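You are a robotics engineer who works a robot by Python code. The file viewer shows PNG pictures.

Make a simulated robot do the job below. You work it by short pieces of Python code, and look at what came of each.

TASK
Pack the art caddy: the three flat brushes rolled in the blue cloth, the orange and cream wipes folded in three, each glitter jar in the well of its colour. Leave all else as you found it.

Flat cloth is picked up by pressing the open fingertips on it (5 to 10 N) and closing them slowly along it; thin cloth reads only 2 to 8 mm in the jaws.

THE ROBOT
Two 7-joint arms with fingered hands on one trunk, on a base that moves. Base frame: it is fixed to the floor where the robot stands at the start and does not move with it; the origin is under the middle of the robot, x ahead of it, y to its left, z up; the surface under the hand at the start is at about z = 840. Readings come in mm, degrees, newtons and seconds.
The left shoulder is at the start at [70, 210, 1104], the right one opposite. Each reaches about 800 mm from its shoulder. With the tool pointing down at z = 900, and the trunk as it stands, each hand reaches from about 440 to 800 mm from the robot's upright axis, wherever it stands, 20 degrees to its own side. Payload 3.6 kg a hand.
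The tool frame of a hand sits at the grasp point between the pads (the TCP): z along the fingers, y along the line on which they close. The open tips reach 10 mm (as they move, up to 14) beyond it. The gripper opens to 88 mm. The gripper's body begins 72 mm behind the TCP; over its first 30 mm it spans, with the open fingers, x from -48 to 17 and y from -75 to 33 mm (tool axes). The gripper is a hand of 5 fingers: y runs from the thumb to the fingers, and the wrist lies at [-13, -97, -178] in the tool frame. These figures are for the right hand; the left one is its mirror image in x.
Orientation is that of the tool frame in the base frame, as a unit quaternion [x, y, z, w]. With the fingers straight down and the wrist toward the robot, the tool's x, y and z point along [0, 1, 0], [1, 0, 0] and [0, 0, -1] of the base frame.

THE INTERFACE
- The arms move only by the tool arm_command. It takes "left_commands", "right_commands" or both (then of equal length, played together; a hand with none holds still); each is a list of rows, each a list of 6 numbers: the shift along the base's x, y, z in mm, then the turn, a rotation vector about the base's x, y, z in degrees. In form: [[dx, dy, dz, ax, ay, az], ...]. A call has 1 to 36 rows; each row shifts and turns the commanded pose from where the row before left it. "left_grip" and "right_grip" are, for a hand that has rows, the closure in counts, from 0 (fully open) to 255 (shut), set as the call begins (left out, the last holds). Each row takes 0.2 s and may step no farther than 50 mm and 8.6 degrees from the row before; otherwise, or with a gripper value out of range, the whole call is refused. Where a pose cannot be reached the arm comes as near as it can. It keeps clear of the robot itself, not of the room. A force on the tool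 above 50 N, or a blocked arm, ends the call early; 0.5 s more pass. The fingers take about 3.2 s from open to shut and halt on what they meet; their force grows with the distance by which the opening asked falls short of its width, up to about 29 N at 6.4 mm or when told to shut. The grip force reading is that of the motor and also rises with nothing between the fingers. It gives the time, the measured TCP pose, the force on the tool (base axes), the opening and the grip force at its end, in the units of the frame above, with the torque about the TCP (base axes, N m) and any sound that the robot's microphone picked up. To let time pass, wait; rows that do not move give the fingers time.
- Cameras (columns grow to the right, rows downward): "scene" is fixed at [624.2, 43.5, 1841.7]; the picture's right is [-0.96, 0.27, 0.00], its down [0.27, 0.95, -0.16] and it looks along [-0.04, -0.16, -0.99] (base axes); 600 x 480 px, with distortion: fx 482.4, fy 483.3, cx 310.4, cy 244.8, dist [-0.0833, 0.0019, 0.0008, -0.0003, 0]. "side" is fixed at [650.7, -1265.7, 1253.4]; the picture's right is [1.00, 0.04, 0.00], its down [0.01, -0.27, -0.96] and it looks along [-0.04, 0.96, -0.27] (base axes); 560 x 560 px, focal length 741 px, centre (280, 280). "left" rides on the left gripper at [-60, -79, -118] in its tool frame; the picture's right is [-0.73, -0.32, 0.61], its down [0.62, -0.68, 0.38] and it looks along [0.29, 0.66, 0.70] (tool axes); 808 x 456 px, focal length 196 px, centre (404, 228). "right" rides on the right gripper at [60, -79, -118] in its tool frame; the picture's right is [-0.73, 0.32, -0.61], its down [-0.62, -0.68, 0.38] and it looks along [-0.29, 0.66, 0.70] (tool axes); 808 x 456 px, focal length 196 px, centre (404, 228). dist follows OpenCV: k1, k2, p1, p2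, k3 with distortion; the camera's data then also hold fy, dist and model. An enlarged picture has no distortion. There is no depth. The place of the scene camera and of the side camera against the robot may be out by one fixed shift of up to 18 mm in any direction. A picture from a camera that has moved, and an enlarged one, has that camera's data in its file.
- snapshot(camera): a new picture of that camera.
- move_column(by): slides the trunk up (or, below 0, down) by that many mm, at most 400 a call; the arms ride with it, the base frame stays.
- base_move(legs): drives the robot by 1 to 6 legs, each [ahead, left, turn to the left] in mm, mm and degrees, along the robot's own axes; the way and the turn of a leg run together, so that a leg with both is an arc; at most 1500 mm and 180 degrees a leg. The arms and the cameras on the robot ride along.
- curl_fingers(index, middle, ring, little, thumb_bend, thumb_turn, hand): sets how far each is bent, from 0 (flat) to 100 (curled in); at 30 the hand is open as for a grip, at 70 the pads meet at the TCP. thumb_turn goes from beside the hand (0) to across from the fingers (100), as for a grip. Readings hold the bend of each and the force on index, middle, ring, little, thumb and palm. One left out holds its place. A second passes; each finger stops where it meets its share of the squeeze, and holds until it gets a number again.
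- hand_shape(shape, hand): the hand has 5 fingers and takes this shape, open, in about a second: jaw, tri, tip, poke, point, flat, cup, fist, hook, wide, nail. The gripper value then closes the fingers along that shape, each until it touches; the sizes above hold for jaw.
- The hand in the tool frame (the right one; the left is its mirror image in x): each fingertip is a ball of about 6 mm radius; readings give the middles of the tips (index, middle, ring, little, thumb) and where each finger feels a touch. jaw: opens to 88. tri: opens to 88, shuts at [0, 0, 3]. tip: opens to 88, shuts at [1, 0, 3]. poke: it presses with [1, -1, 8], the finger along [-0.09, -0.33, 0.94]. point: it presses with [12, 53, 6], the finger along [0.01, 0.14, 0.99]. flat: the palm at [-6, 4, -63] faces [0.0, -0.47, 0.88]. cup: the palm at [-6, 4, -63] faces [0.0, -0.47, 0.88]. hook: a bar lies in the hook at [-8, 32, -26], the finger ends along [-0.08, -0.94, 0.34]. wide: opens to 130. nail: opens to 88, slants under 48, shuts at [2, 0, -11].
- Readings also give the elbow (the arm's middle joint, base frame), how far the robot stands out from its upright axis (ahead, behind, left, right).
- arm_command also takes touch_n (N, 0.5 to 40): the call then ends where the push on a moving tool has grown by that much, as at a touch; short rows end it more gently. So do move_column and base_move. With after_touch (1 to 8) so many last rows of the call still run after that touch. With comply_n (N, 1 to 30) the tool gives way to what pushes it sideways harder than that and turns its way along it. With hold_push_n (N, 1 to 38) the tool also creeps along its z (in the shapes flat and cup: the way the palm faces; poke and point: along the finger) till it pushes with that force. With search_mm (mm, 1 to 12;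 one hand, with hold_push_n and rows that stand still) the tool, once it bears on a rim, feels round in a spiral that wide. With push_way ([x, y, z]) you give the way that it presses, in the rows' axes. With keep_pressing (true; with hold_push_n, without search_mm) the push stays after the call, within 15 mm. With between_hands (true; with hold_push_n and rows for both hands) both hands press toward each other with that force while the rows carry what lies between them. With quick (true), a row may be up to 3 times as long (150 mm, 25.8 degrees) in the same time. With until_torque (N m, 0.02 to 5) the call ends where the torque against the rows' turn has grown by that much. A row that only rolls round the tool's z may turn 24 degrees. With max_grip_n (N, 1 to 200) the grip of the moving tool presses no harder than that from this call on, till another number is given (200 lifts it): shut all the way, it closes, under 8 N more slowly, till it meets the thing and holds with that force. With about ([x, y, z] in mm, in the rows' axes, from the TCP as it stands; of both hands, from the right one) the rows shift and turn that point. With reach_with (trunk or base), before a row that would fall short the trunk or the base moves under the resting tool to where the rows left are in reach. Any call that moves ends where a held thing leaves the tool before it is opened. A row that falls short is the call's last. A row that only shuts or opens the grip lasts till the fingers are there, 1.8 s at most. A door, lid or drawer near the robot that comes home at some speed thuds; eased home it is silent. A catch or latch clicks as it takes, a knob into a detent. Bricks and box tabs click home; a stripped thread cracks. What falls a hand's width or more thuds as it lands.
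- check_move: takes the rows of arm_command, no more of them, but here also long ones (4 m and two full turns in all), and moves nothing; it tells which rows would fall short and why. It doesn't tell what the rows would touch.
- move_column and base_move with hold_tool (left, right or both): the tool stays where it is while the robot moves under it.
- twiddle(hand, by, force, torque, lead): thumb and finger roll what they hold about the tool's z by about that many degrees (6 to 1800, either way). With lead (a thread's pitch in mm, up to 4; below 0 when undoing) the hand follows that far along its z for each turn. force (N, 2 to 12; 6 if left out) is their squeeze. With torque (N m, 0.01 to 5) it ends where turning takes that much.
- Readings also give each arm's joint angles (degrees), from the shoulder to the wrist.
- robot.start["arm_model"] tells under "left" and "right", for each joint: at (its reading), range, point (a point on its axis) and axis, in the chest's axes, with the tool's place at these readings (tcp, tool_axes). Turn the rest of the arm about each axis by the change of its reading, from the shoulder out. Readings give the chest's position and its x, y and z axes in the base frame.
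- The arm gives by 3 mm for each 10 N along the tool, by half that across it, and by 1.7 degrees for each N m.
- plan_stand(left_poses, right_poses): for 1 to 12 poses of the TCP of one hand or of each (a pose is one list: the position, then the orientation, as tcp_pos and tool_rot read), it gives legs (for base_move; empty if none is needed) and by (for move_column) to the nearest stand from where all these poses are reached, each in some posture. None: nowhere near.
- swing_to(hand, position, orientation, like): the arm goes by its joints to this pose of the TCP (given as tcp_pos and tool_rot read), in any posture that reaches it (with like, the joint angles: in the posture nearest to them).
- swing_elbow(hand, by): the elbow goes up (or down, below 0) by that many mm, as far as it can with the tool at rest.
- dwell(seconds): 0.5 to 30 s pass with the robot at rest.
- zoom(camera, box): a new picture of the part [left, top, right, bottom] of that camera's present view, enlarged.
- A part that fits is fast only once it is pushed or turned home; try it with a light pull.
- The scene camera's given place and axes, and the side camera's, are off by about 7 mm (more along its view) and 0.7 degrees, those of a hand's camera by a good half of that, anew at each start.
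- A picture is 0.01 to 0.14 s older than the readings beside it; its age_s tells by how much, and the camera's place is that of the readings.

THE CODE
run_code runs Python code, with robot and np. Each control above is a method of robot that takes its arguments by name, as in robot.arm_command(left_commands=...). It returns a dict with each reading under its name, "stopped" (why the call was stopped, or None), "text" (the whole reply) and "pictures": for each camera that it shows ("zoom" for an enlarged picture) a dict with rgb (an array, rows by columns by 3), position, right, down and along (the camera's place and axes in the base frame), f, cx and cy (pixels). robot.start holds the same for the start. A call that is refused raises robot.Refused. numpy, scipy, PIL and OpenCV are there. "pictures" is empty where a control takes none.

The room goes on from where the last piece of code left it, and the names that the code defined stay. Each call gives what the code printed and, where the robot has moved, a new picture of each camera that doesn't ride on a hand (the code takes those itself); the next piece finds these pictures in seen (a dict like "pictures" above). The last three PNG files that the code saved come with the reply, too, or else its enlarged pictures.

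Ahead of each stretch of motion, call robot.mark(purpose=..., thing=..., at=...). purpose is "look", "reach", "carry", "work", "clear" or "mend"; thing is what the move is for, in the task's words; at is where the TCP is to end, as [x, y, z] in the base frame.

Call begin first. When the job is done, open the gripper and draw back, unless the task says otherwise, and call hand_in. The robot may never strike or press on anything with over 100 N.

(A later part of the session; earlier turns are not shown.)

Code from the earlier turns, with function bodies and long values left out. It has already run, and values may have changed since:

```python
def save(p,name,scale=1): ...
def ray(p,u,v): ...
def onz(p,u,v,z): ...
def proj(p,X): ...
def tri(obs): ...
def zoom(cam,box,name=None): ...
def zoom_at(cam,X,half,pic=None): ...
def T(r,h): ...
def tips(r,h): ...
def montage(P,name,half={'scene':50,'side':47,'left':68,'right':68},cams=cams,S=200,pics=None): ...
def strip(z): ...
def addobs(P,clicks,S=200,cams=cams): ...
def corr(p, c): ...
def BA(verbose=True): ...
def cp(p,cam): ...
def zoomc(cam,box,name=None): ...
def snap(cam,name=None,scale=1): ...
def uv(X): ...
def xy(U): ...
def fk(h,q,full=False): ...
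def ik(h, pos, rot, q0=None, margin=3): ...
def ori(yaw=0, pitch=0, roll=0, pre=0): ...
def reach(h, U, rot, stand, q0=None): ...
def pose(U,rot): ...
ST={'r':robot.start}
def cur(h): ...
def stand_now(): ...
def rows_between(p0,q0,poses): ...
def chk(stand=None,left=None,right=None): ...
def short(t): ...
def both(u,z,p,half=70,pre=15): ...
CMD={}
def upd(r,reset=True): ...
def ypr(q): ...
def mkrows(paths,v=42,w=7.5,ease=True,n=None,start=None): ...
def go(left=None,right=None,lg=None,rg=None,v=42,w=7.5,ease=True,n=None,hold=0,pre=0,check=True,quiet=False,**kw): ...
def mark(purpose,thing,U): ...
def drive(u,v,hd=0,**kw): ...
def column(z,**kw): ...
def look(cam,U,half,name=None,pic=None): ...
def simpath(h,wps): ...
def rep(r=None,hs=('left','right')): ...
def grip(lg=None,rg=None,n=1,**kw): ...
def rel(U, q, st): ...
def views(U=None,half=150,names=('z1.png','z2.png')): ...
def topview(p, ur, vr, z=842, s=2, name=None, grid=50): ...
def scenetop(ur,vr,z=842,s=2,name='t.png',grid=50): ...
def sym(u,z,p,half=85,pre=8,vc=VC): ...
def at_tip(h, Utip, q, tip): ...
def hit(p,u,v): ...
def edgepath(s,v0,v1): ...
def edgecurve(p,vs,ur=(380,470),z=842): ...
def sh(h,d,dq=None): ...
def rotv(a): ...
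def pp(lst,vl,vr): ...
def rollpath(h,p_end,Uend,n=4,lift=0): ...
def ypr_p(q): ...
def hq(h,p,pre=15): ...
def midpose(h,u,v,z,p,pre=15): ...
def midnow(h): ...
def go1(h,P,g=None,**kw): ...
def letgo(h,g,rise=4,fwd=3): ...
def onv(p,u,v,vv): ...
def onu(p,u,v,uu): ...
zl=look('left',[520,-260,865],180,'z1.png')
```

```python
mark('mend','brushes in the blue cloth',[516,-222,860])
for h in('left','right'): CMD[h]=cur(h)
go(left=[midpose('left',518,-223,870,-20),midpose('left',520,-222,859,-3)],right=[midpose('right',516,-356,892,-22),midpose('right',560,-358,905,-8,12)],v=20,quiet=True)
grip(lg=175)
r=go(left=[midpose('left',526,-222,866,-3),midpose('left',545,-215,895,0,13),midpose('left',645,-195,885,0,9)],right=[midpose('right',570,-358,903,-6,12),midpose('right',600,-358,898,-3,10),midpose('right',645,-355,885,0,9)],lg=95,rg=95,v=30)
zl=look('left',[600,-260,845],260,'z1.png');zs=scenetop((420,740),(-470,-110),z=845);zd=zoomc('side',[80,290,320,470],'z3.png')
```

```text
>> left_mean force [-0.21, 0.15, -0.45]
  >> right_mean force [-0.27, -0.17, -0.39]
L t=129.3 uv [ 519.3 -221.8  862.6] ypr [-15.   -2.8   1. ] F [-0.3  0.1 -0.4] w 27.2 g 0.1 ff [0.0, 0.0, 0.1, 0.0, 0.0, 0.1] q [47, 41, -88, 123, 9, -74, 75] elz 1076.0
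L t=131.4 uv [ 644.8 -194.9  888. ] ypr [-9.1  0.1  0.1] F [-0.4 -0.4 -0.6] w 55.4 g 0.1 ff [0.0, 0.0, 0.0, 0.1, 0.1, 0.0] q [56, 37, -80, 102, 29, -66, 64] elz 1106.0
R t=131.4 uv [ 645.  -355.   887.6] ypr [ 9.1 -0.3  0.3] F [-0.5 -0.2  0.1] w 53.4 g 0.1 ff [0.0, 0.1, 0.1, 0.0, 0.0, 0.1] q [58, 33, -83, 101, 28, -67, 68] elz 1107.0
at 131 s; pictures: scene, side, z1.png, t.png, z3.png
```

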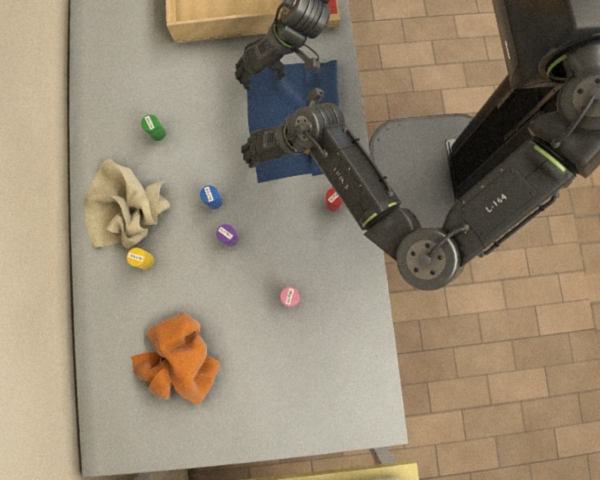

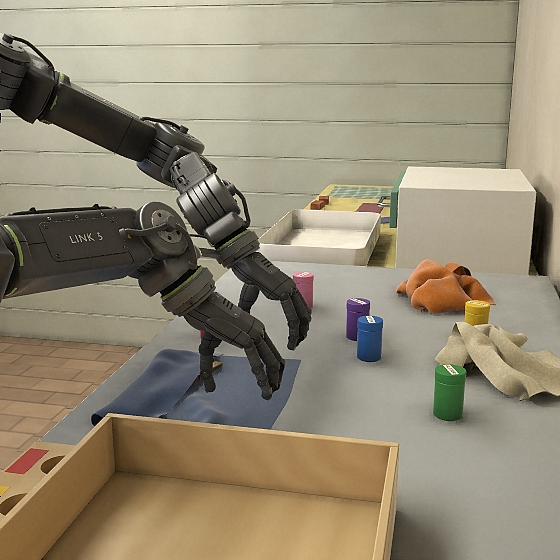

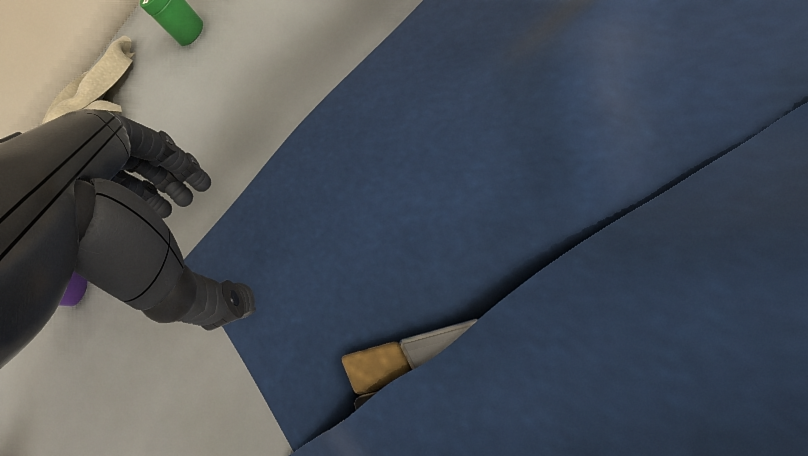

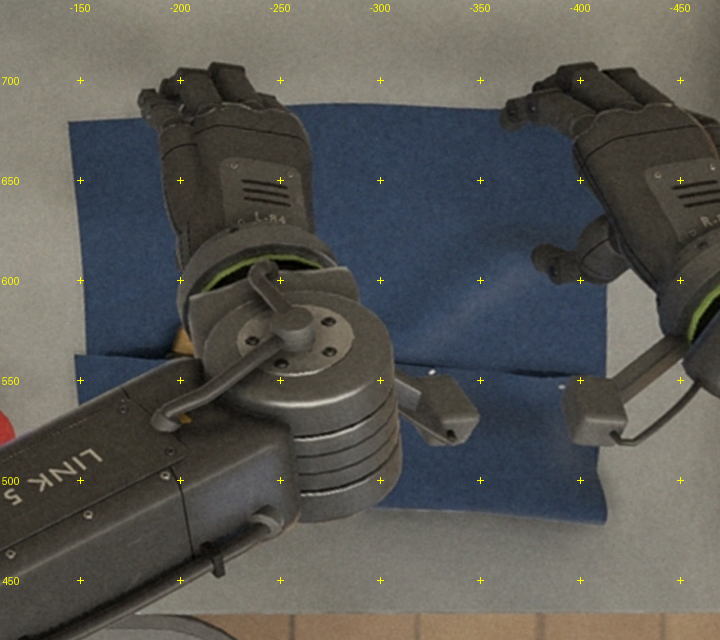

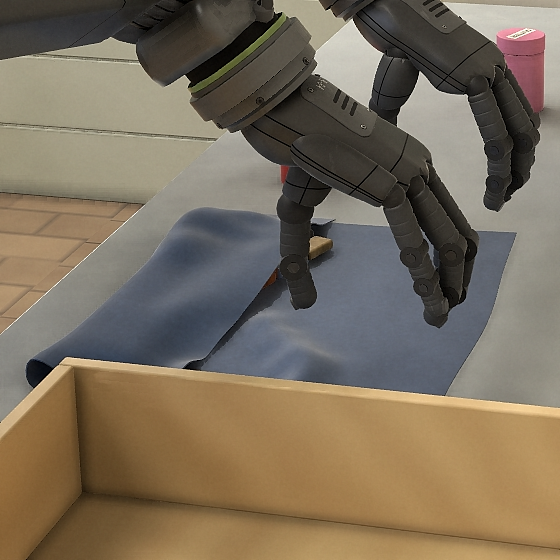

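```python
mark('work','blue cloth',[644,-275,850])
go(left=[([643,-195,851.5],hq('left',0.3,9))],right=[([646,-355,851.5],hq('right',0.5,9))],v=12,quiet=True)
r=grip(95,95,n=4,hold_push_n=8)
for h in('left','right'): print(uv(tips(ST['r'],h))[[0,1,2,4]])
r=grip(255,255,n=12,hold_push_n=8,max_grip_n=12)
for h in('left','right'): print(uv(tips(ST['r'],h))[[0,1,2,4]])
zl=look('left',[620,-240,845],200,'z1.png');zr=look('right',[620,-310,845],200,'z2.png');zd=zoomc('side',[100,290,340,470],'z3.png')
```

```text
>> left_mean force [-0.52, 0.13, 6.25]
  >> right_mean force [0.98, -0.57, 5.64]
L t=134.3 uv [ 643.  -195.2  849.6] ypr [-9.   0.1  0.1] F [-0.   0.2  8. ] w 54.1 g 0.1 ff [0.0, 0.0, 0.0, 0.1, 0.1, 0.1] q [53, 35, -81, 98, 25, -62, 65] elz 1089.0
R t=134.3 uv [ 646.8 -354.7  850.3] ypr [ 9.1 -0.4  0.2] F [ 1.1 -1.   6.9] w 53.4 g 0.0 ff [0.0, 0.1, 0.1, 0.0, 0.0, 0.0] q [56, 31, -85, 95, 24, -62, 69] elz 1093.0
[[ 674.8 -204.4  846.6]
 [ 677.6 -191.8  846.2]
 [ 680.7 -178.4  850.1]
 [ 608.1 -189.2  848.1]]
[[ 678.3 -344.2  848. ]
 [ 682.  -358.5  848.2]
 [ 683.9 -371.7  850. ]
 [ 612.7 -360.   847.9]]
  >> left_mean force [-0.74, -0.02, 7.66]
  >> right_mean force [0.32, 0.32, 7.47]
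L t=140.3 uv [ 642.9 -195.5  849.9] ypr [-9.   0.4  0. ] F [-0.8  0.2  7.1] w 0.0 g 12.2 ff [0.0, 0.1, 0.0, 0.1, 0.0, 0.0] q [53, 35, -81, 97, 25, -62, 64] elz 1089.0
R t=140.3 uv [ 646.5 -353.3  850.1] ypr [8.6 0.2 0.3] F [-0.1  0.9  7.6] w 0.0 g 12.3 ff [0.0, 0.0, 0.0, 0.0, 0.0, 0.0] q [56, 30, -85, 94, 25, -62, 68] elz 1093.0
[[ 644.  -201.1  846.7]
 [ 645.9 -187.2  848.3]
 [ 645.2 -172.5  849. ]
 [ 643.4 -194.2  849.5]]
[[ 646.  -350.1  847.9]
 [ 651.4 -361.1  847.3]
 [ 649.  -376.4  848.5]
 [ 645.4 -355.4  848.7]]
at 140 s; pictures: scene, side, z1.png, z2.png, z3.png
```

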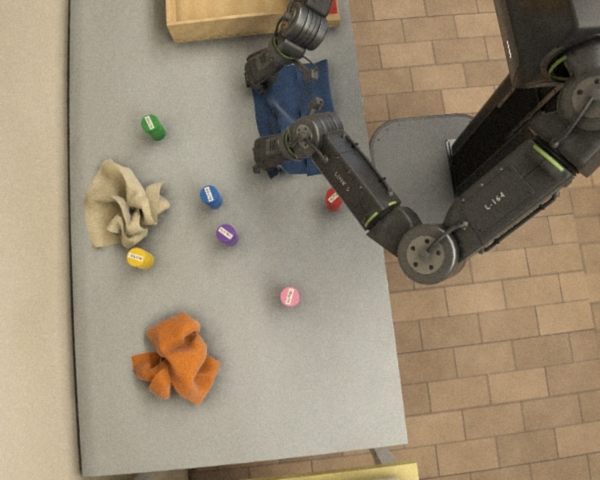

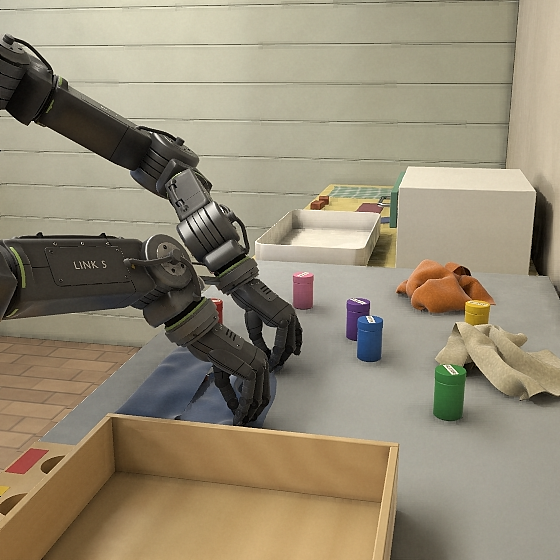

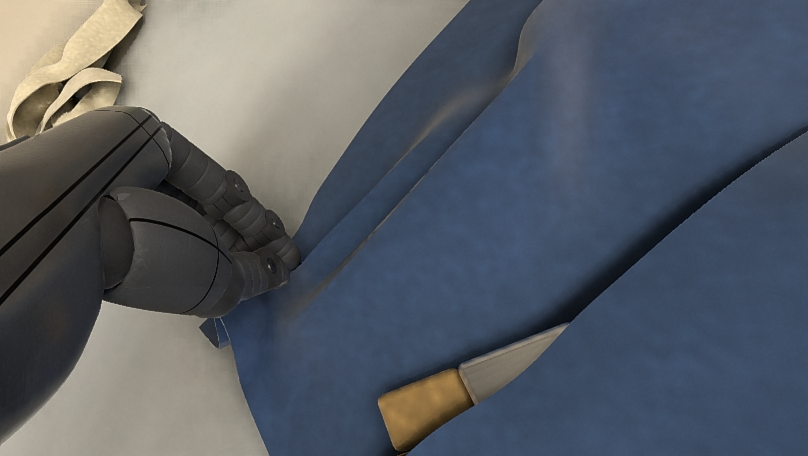

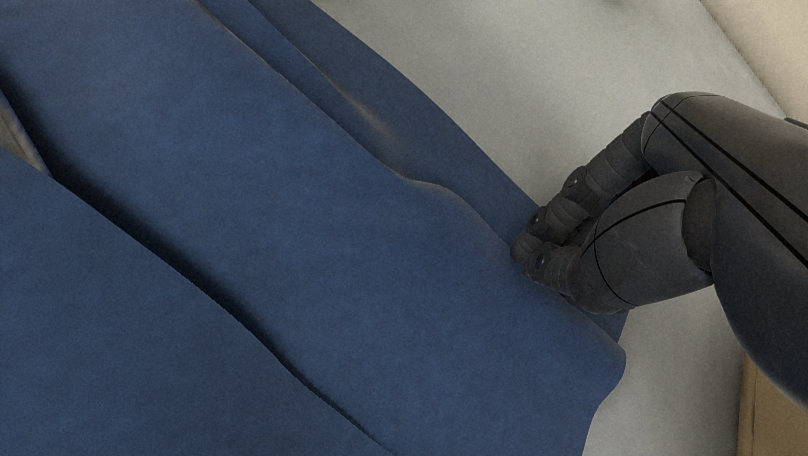

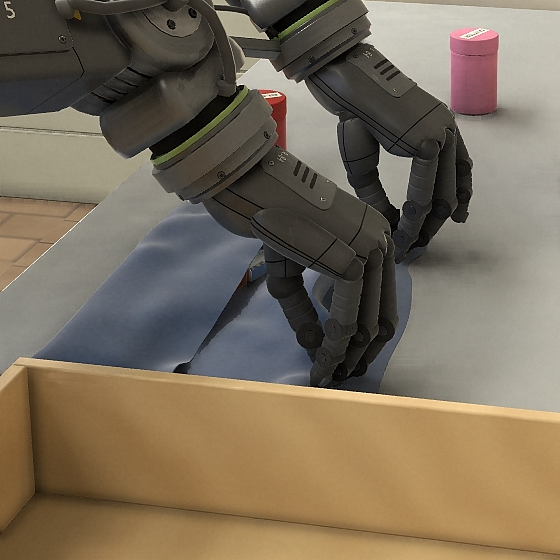

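```python
r=go(left=[sh('left',[-4,0,20])],right=[sh('right',[-4,0,20])],v=6)
for h in('left','right'): print(ST['r'][h+'_fingertips'])
zl=look('left',[620,-240,845],200,'z1.png');zr=look('right',[620,-310,845],200,'z2.png');zd=zoomc('side',[100,290,340,470],'z3.png')
```

```text
L t=142.0 uv [ 638.4 -194.3  866.3] ypr [-9.   0.6  0.1] F [-0.1 -0.2 -0.4] w 0.0 g 11.6 ff [0.0, 0.1, 0.1, 0.0, 0.0, 0.0] q [54, 36, -80, 101, 26, -64, 64] elz 1095.0
R t=142.0 uv [ 642.3 -354.8  866.3] ypr [8.6 0.4 0.2] F [ 0.3  0.2 -0.5] w 0.0 g 2.5 ff [0.0, 0.0, 0.0, 0.0, 0.1, 0.1] q [57, 32, -84, 98, 26, -65, 68] elz 1099.0
[[-5.8, 3.4, 3.2], [9.8, 3.2, 3.1], [23.1, -1.3, 0.9], [36.6, 23.4, -10.7], [1.0, 1.7, 0.7]]
[[5.5, 2.2, 4.8], [-8.8, 4.4, 3.0], [-24.0, 1.6, 1.0], [-35.0, 4.3, -9.9], [-2.3, -2.0, 0.8]]
at 142 s; pictures: scene, side, z1.png, z2.png, z3.png
```

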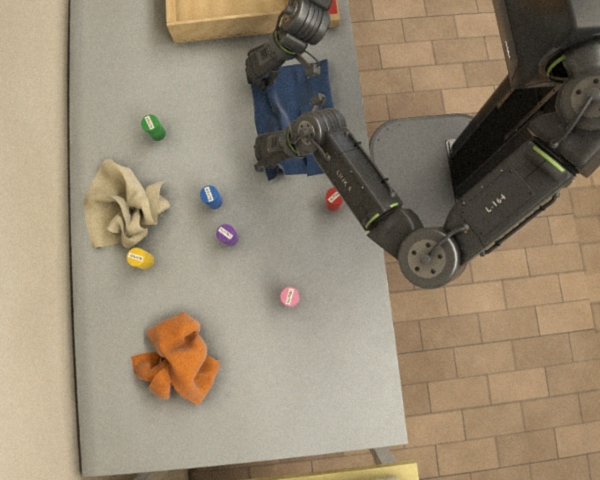

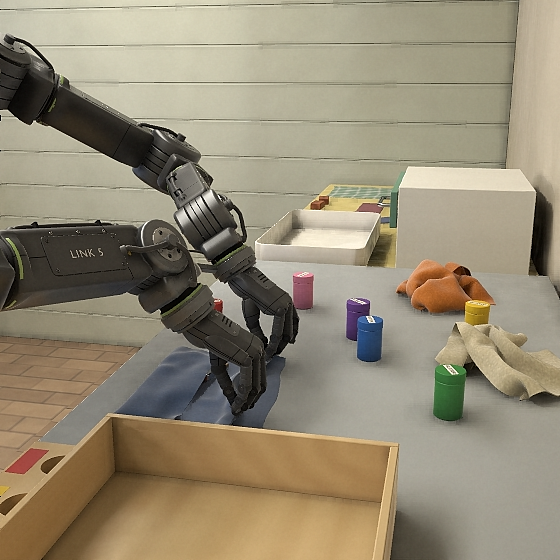

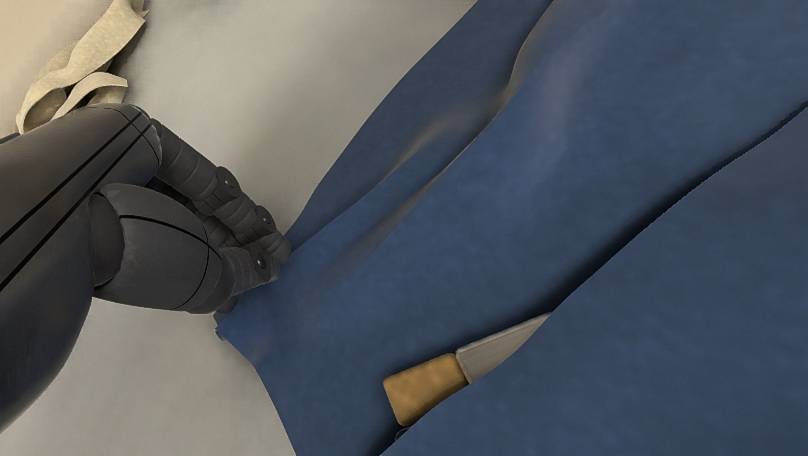

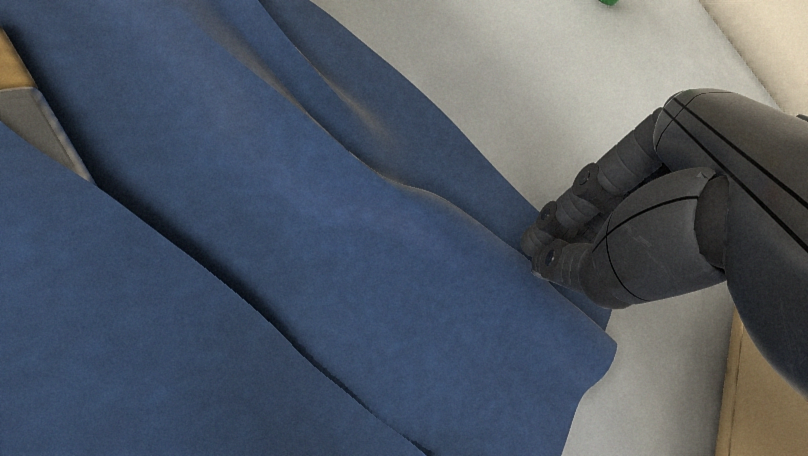

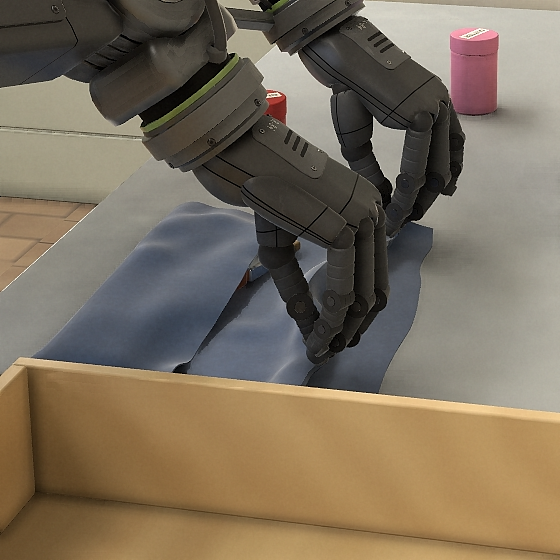

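```python
a=look('right',cur('right')[0],68,'z1.png');b=look('left',cur('right')[0],68,'z2.png');zd=zoomc('side',[200,345,300,445],'z3.png')
```

```text
at 142 s; pictures: z1.png, z2.png, z3.png
```

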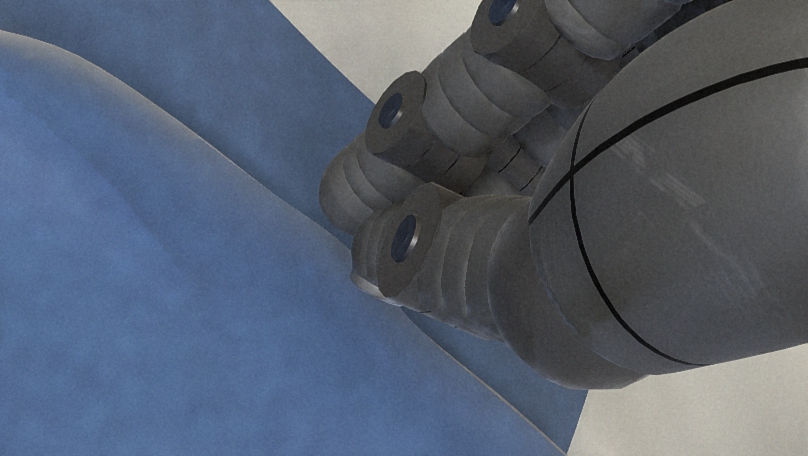

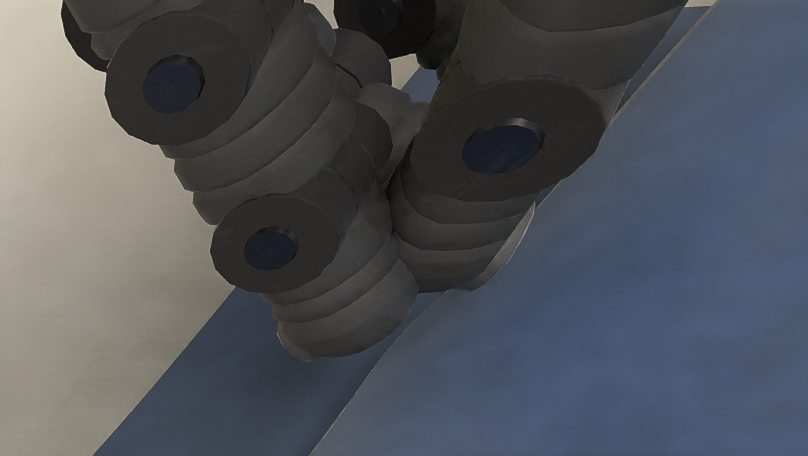

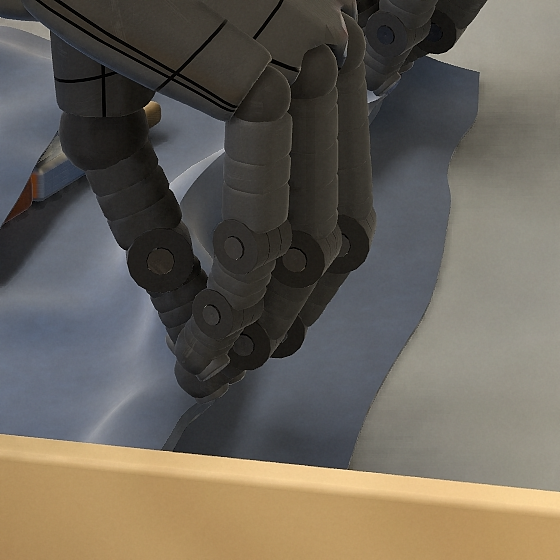

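```python
zs=scenetop((470,720),(-460,-110),z=850,s=3,grid=25)
for px in [(0,30),(150,105),(300,210),(420,325),(565,455)]:
    print('R',[uv(onz(a,*px,z)) for z in (850,858)])
for px in [(310,455),(420,315),(620,115),(715,0)]:
    print('L',[uv(onz(b,*px,z)) for z in (850,858)])
for px in [(165,450),(200,410)]: print('side',[onv(zd,*px,vv) for vv in(-380,-400)])
print(uv(tips(ST['r'],'right')))
```

```text
R [array([ 631.5, -300.7,  850. ]), array([ 626.8, -301. ,  858. ])]
R [array([ 639., -321.,  850.]), array([ 633.9, -320.1,  858. ])]
R [array([ 644. , -346.5,  850. ]), array([ 638.5, -344.1,  858. ])]
R [array([ 644.4, -371.4,  850. ]), array([ 639. , -367.5,  858. ])]
R [array([ 646.2, -402.9,  850. ]), array([ 640.6, -397.1,  858. ])]
L [array([ 642. , -339.8,  850. ]), array([ 636.7, -334.1,  858. ])]
L [array([ 644.8, -359.4,  850. ]), array([ 639.4, -352.5,  858. ])]
L [array([ 644.6, -386.7,  850. ]), array([ 639.1, -378.3,  858. ])]
L [array([ 646.3, -401.6,  850. ]), array([ 640.8, -392.3,  858. ])]
side [array([ 639.8, -380. ,  849.8]), array([ 645.9, -400. ,  860.3])]
side [array([ 647.6, -380. ,  859.7]), array([ 653.4, -400. ,  870. ])]
[[ 643.6 -349.   861.5]
 [ 647.9 -362.8  863.2]
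 [ 647.4 -378.3  865.2]
 [ 651.8 -388.8  876. ]
 [ 640.6 -357.3  865.5]]
at 142 s; pictures: t.png
```

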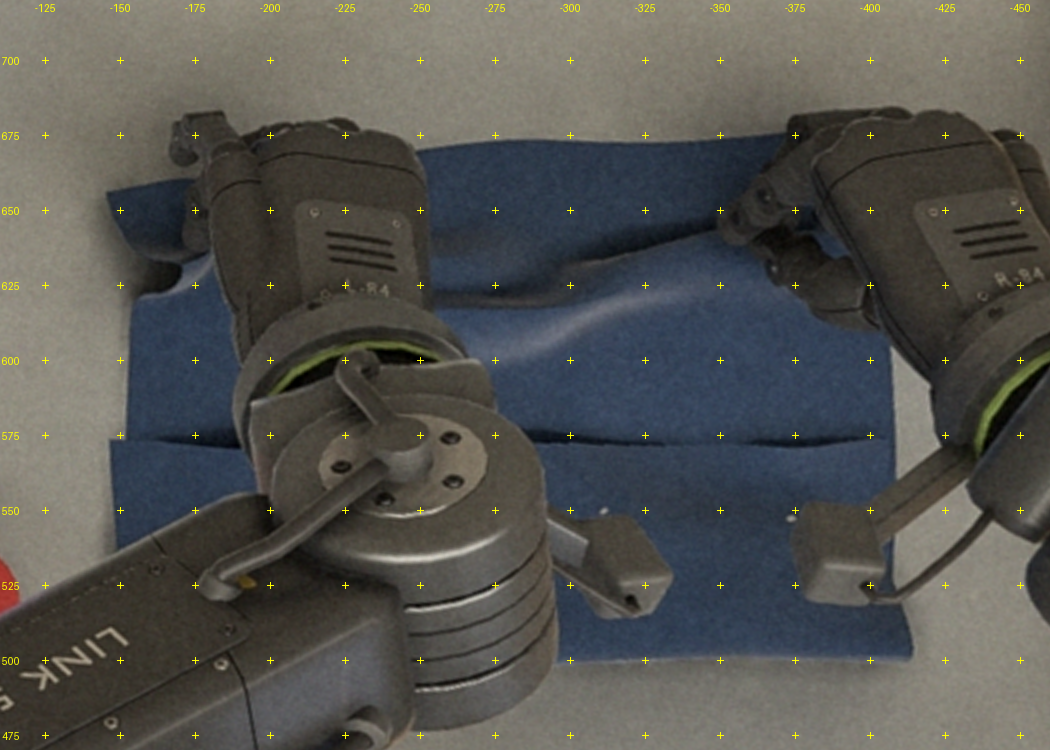

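```python
mark('mend','blue cloth',[640,-355,851])
CMD['right']=cur('right')
go1('right',[([641,-354,870],hq('right',0,9))],130,n=2,hold=5,quiet=True)
go1('right',[([640,-354,851],hq('right',0,9))],v=8,quiet=True)
r=grip(rg=255,n=10,hold_push_n=3,max_grip_n=12)
print(ST['r']['right_fingertips'])
a=look('right',cur('right')[0],90,'z1.png');b=look('left',cur('right')[0],68,'z2.png');zd=zoomc('side',[200,345,300,445],'z3.png')
```

```text
>> left_mean force [-0.28, -0.25, -0.29]
  >> right_mean force [-0.15, -0.18, 2.65]
R t=149.4 uv [ 639.8 -353.8  852. ] ypr [9.1 0.  0.2] F [0.  0.5 2.5] w 0.0 g 11.8 ff [0.1, 0.0, 0.0, 0.1, 0.1, 0.0] q [55, 31, -84, 97, 24, -64, 68] elz 1091.0
[[4.6, 2.3, 2.7], [-8.9, 0.0, 3.7], [-22.6, -1.3, 0.5], [-36.1, -0.3, -8.8], [0.4, -7.3, 3.4]]
at 149 s; pictures: scene, side, z1.png, z2.png, z3.png
```

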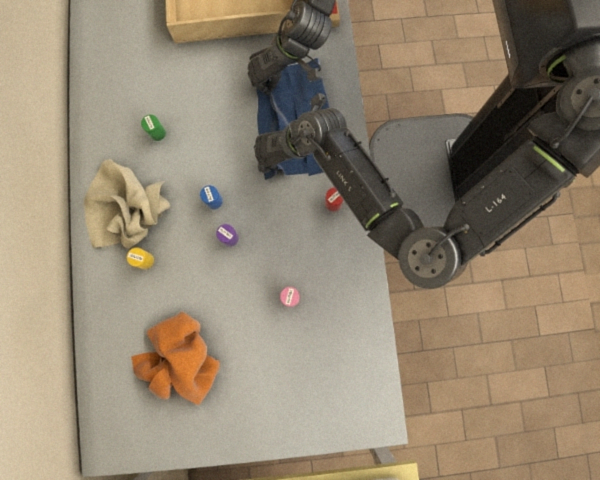

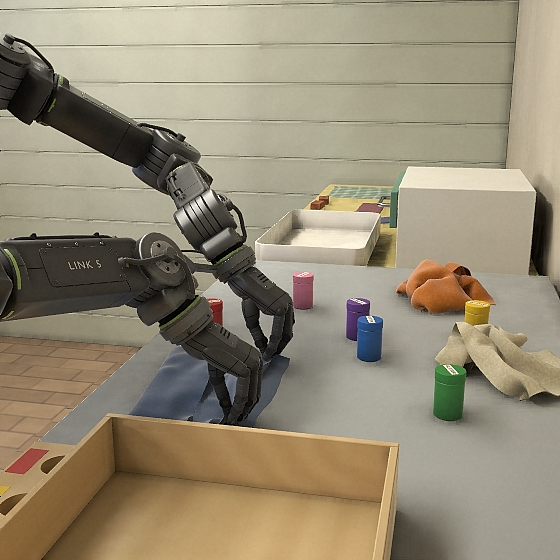

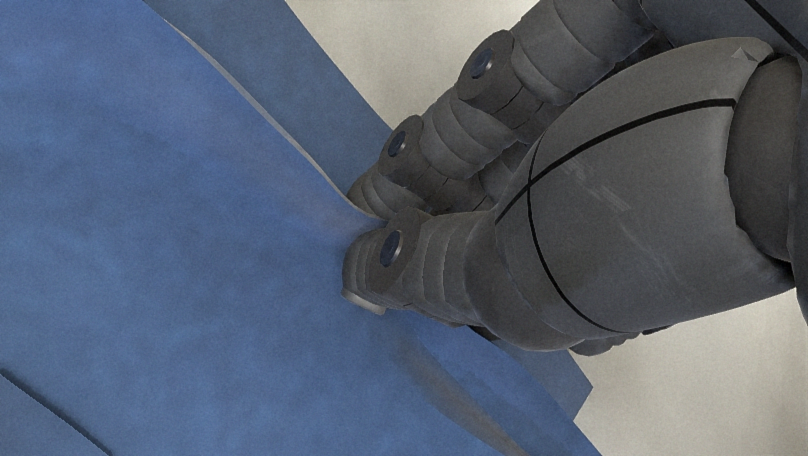

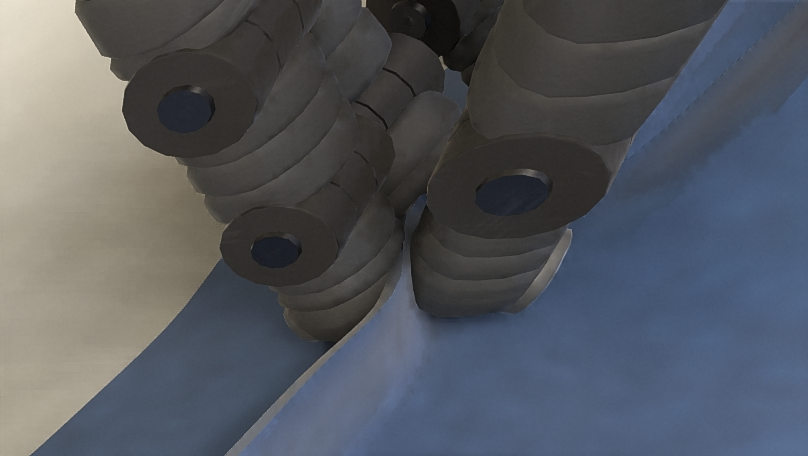

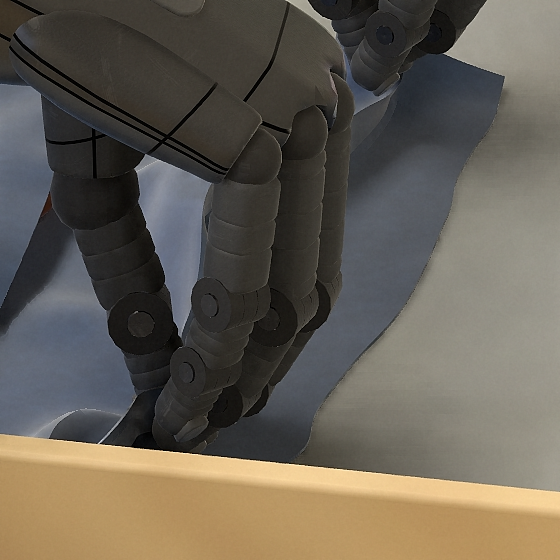

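```python
a=look('right',cur('left')[0],80,'z1.png');b=look('left',cur('left')[0],90,'z2.png');zs=scenetop((470,720),(-460,-110),z=850,s=2,grid=25)
```

```text
at 149 s; pictures: z1.png, z2.png, t.png
```

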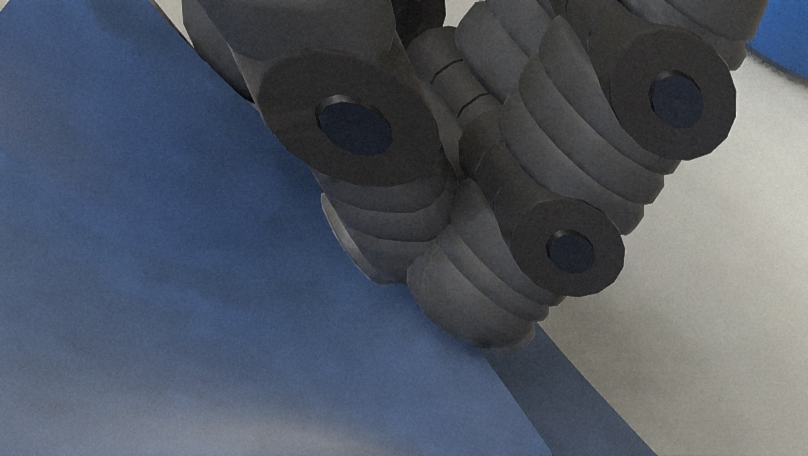

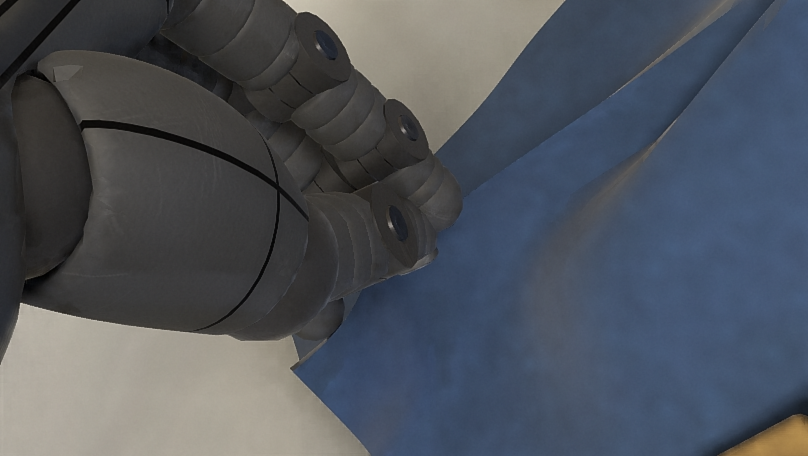

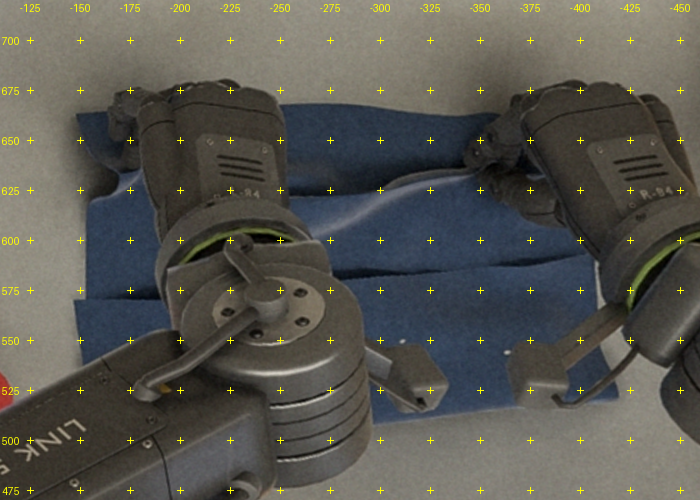

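```python
mark('mend','blue cloth',[635,-197,851])
CMD['left']=cur('left')
go1('left',[([636,-196,870],hq('left',0,9))],130,n=2,hold=5,quiet=True)
go1('left',[([634,-197,851],hq('left',0,9))],v=8,quiet=True)
r=grip(lg=255,n=10,hold_push_n=3,max_grip_n=12)
print(ST['r']['left_fingertips'])
a=look('right',cur('left')[0],80,'z1.png');b=look('left',cur('left')[0],90,'z2.png');zs=scenetop((470,720),(-460,-110),z=850,s=2,grid=25)
```

```text
>> left_mean force [-0.25, -0.48, 3.06]
  >> right_mean force [0.09, 0.26, 1.99]
L t=156.5 uv [ 633.9 -197.3  851.5] ypr [-9.  -0.2  0.1] F [ 0.3 -0.6  2.5] w 0.0 g 12.5 ff [0.0, 0.1, 0.1, 0.0, 0.0, 0.0] q [51, 36, -80, 100, 23, -63, 65] elz 1086.0
[[-2.9, 3.6, 3.5], [8.8, 1.2, 3.4], [22.4, -1.4, 0.0], [36.5, -0.5, -9.4], [1.6, -6.9, 3.8]]
at 157 s; pictures: scene, side, z1.png, z2.png, t.png
```

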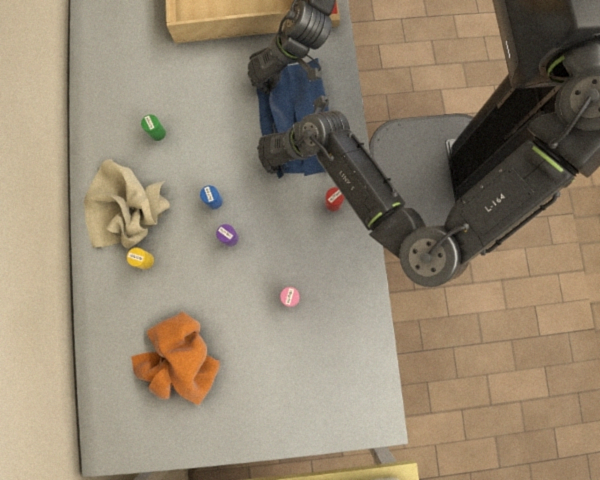

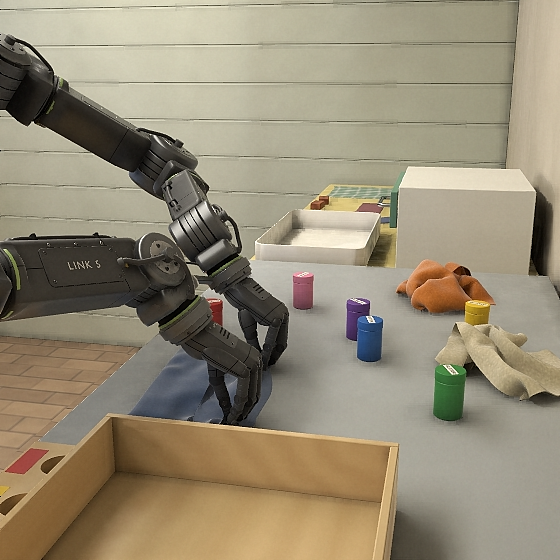

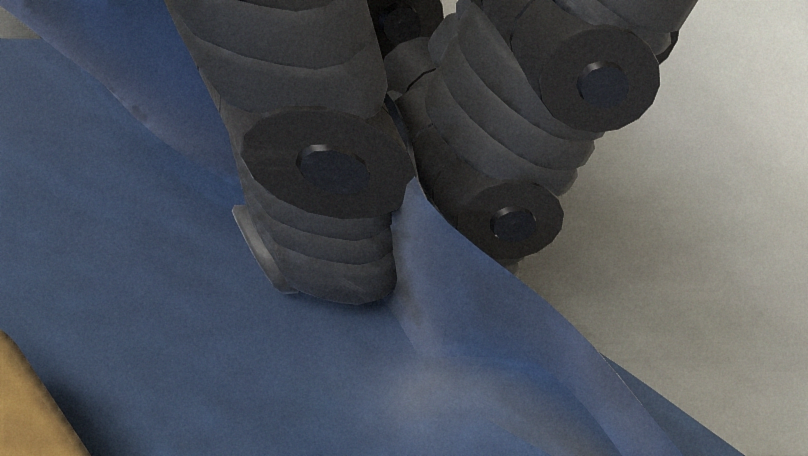

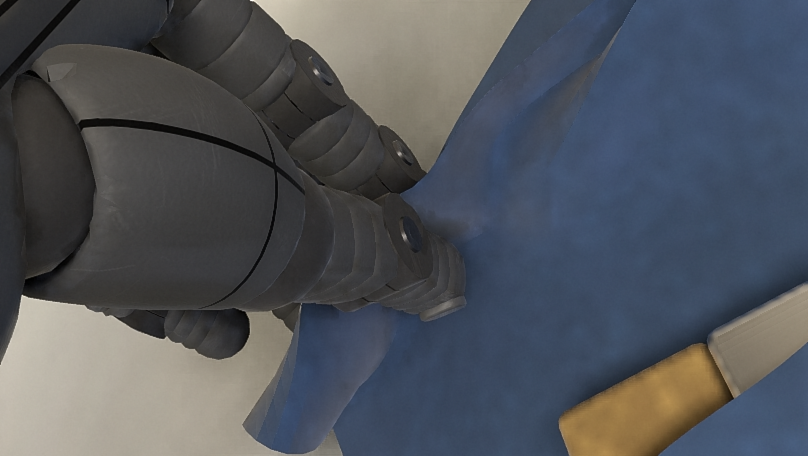

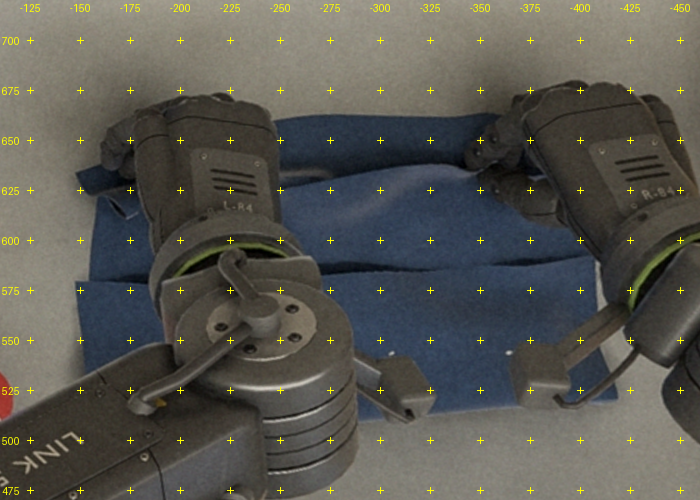

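```python
mark('work','blue cloth',[500,-277,878])
for h in('left','right'): CMD[h]=cur(h)
def pp2(lst,vl,vr,dl=0,dr=0,pre=9):
    return dict(left=[([u+dl,vl,z],hq('left',p,pre)) for u,z,p in lst],right=[([u+dr,vr,z],hq('right',p,pre)) for u,z,p in lst])
r=go(**pp2([(628,872,-3),(595,890,-12),(550,888,-20),(505,880,-28)],-197,-355,-2,2),v=14)
zl=look('left',[520,-260,855],220,'z1.png');zs=scenetop((420,720),(-460,-110),z=850,s=2,grid=25);zd=zoomc('side',[60,300,260,480],'z3.png')
```

```text
L t=159.4 uv [ 503.2 -197.3  879. ] ypr [-10.1 -27.6   4.6] F [-0.1  0.3 -0.6] w 0.0 g 12.6 ff [0.0, 0.1, 0.0, 0.0, 0.0, 0.0] q [25, 45, -83, 128, -35, -76, 82] elz 1034.0
R t=159.4 uv [ 507.8 -354.3  879.2] ypr [ 10.2 -27.7  -4.8] F [-0.6 -0.3 -0.4] w 0.0 g 12.2 ff [0.1, 0.0, 0.0, 0.0, 0.1, 0.0] q [29, 39, -86, 126, -34, -80, 82] elz 1024.0
at 159 s; pictures: scene, side, z1.png, t.png, z3.png
```

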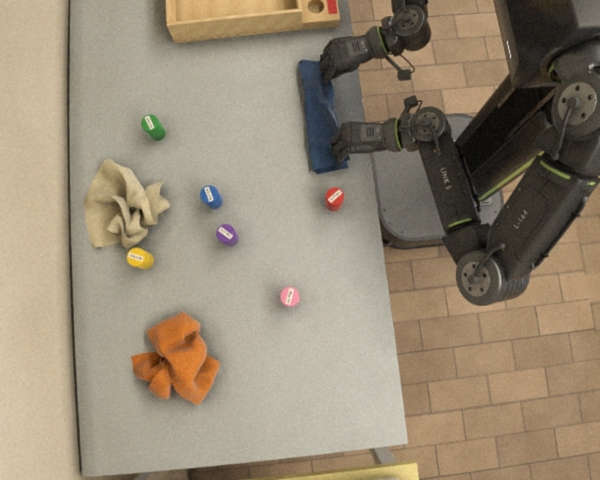

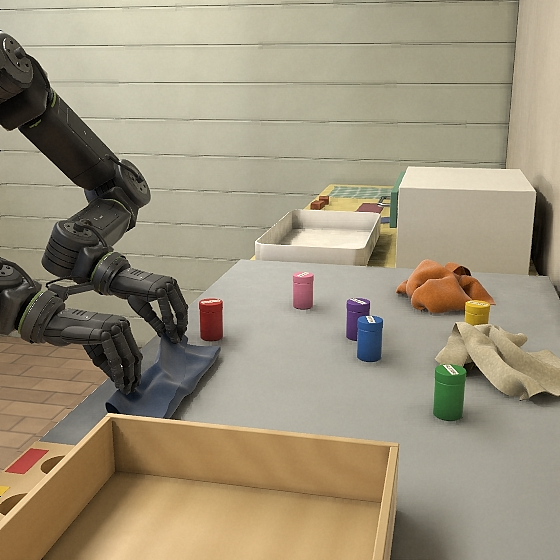

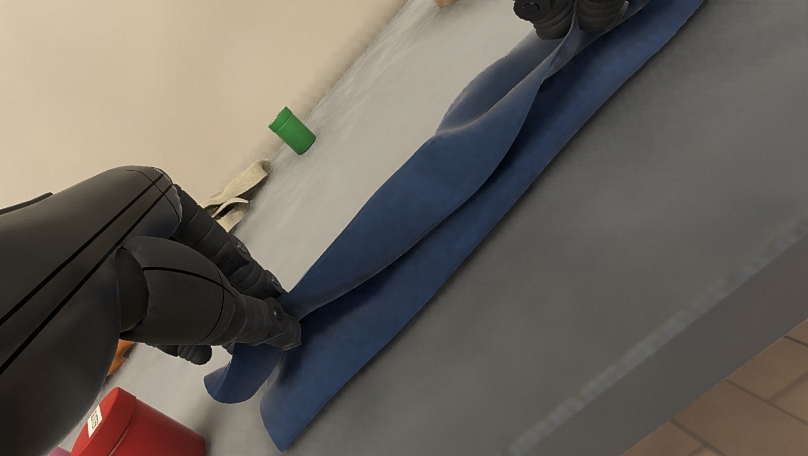

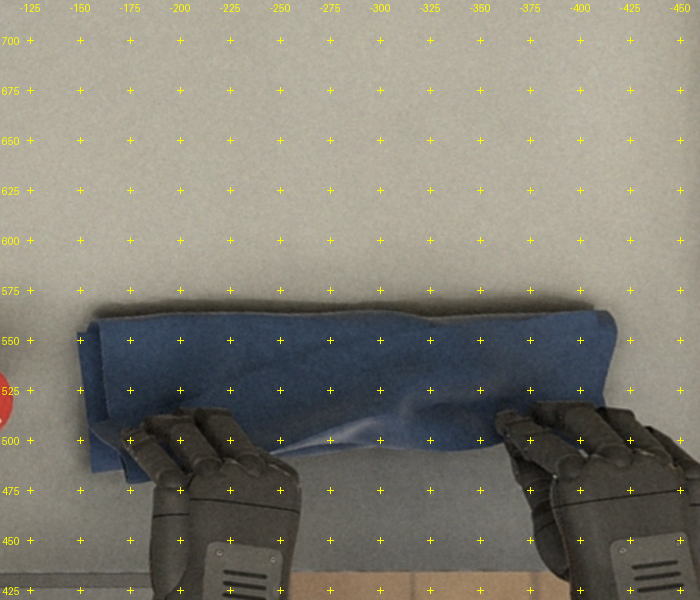

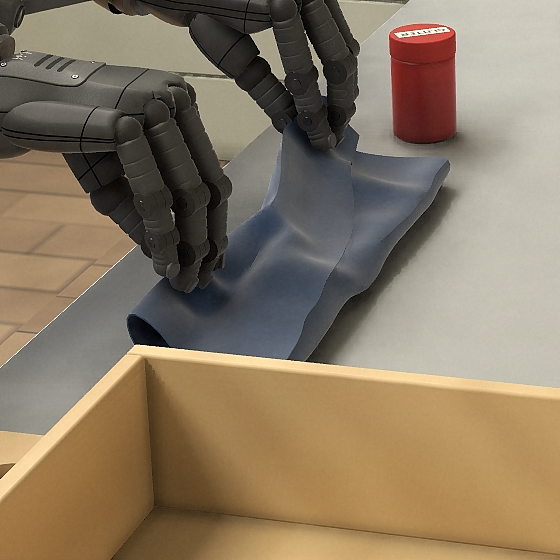

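```python
r=go(**pp2([(530,905,-20),(560,935,-10)],-197,-355,-2,2),v=14)
zl=look('left',[540,-270,870],260,'z1.png');zs=scenetop((420,720),(-460,-110),z=850,s=2,grid=25);zd=zoomc('side',[60,280,260,480],'z3.png')
```

```text
L t=161.5 uv [ 558.6 -197.1  933.9] ypr [ -9.1 -10.    1.6] F [-0.5  0.  -0.6] w 0.0 g 12.0 ff [0.0, 0.0, 0.1, 0.0, 0.0, 0.0] q [44, 43, -74, 129, 9, -81, 70] elz 1079.1
R t=161.5 uv [ 562.3 -354.5  934.1] ypr [  9.3 -10.   -1.6] F [ 0.1 -0.5 -0.1] w 0.0 g 11.8 ff [0.1, 0.0, 0.1, 0.0, 0.1, 0.1] q [0, -2, -23, 126, -13, -81, 9] elz 942.0
at 162 s; pictures: scene, side, z1.png, t.png, z3.png
```

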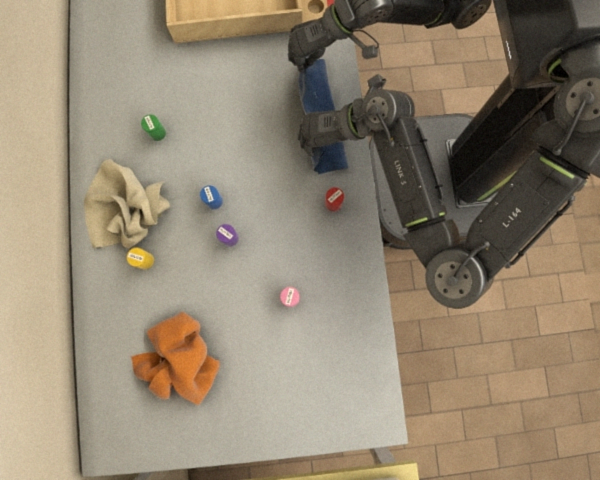

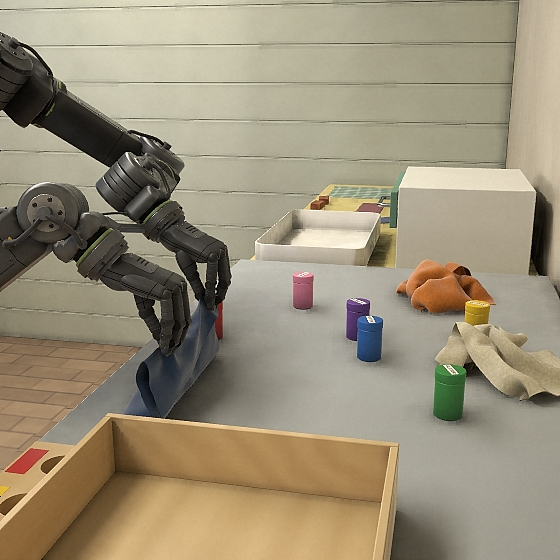

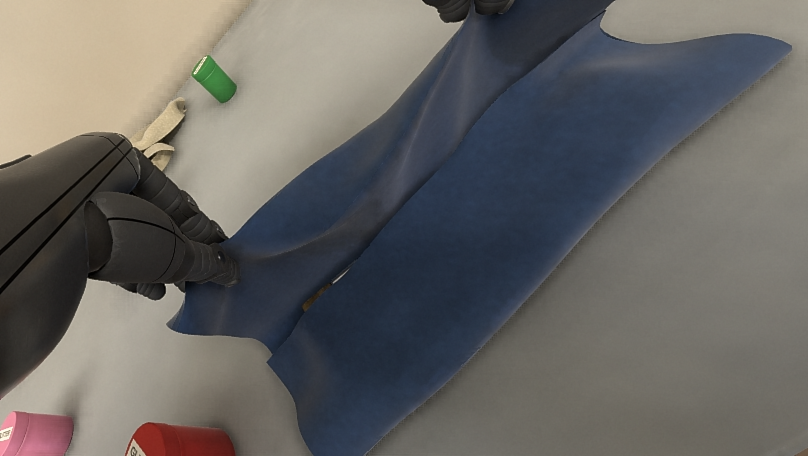

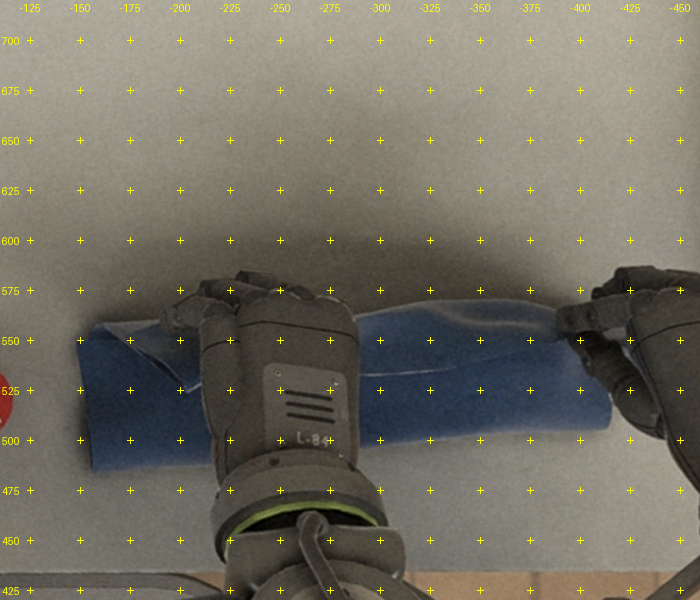

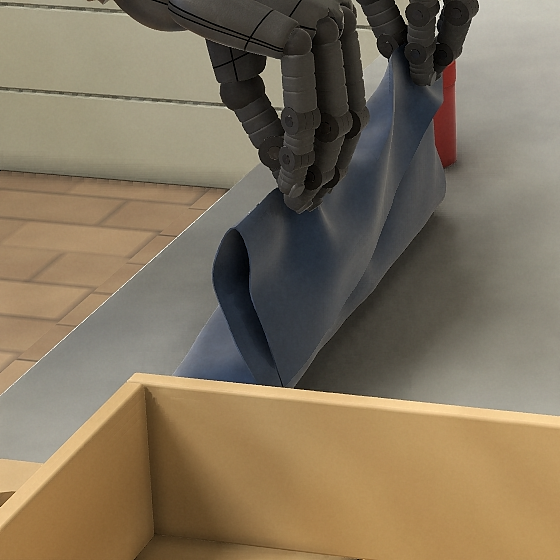

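```python
r=go(left=[([560,-197,967],hq('left',-10,9))],right=[([562,-355,955],hq('right',-10,9))],v=8)
print(uv(ST['r']['right_elbow']))
zl=look('left',[540,-270,870],260,'z1.png');zs=scenetop((420,720),(-460,-110),z=850,s=2,grid=25);zr=look('right',[540,-290,870],260,'z3.png')
```

```text
Traceback (most recent call last):
  File "code62", line 2, in <module>
    r=go(left=[([560,-197,967],hq('left',-10,9))],right=[([562,-355,955],hq('right',-10,9))],v=8)
  File "code14", line 56, in go
    if 'every row is in reach' not in t: raise RuntimeError(t)
                                         ^^^^^^^^^^^^^^^^^^^^^
RuntimeError: right hand would fall short: row 4, 5 (row 4: the arm would meet the robot's body; short by 4.0 mm and 0.0 degrees; another posture of the arm reaches the last pose; with reach_with the robot looks for a place from which the rows are in reach)
left fingertips at the last pose, as now bent (base frame): [[519.0, -297.0, 963.0], [521.0, -285.0, 962.0], [523.0, -271.0, 966.0], [526.0, -259.0, 977.0], [511.0, -290.0, 961.0]]
right fingertips at the last pose, as now bent (base frame): [[493.0, -444.0, 951.0], [490.0, -458.0, 950.0], [489.0, -471.0, 954.0], [488.0, -484.0, 965.0], [484.0, -450.0, 950.0]]
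at 162 s; pictures: scene, side
```

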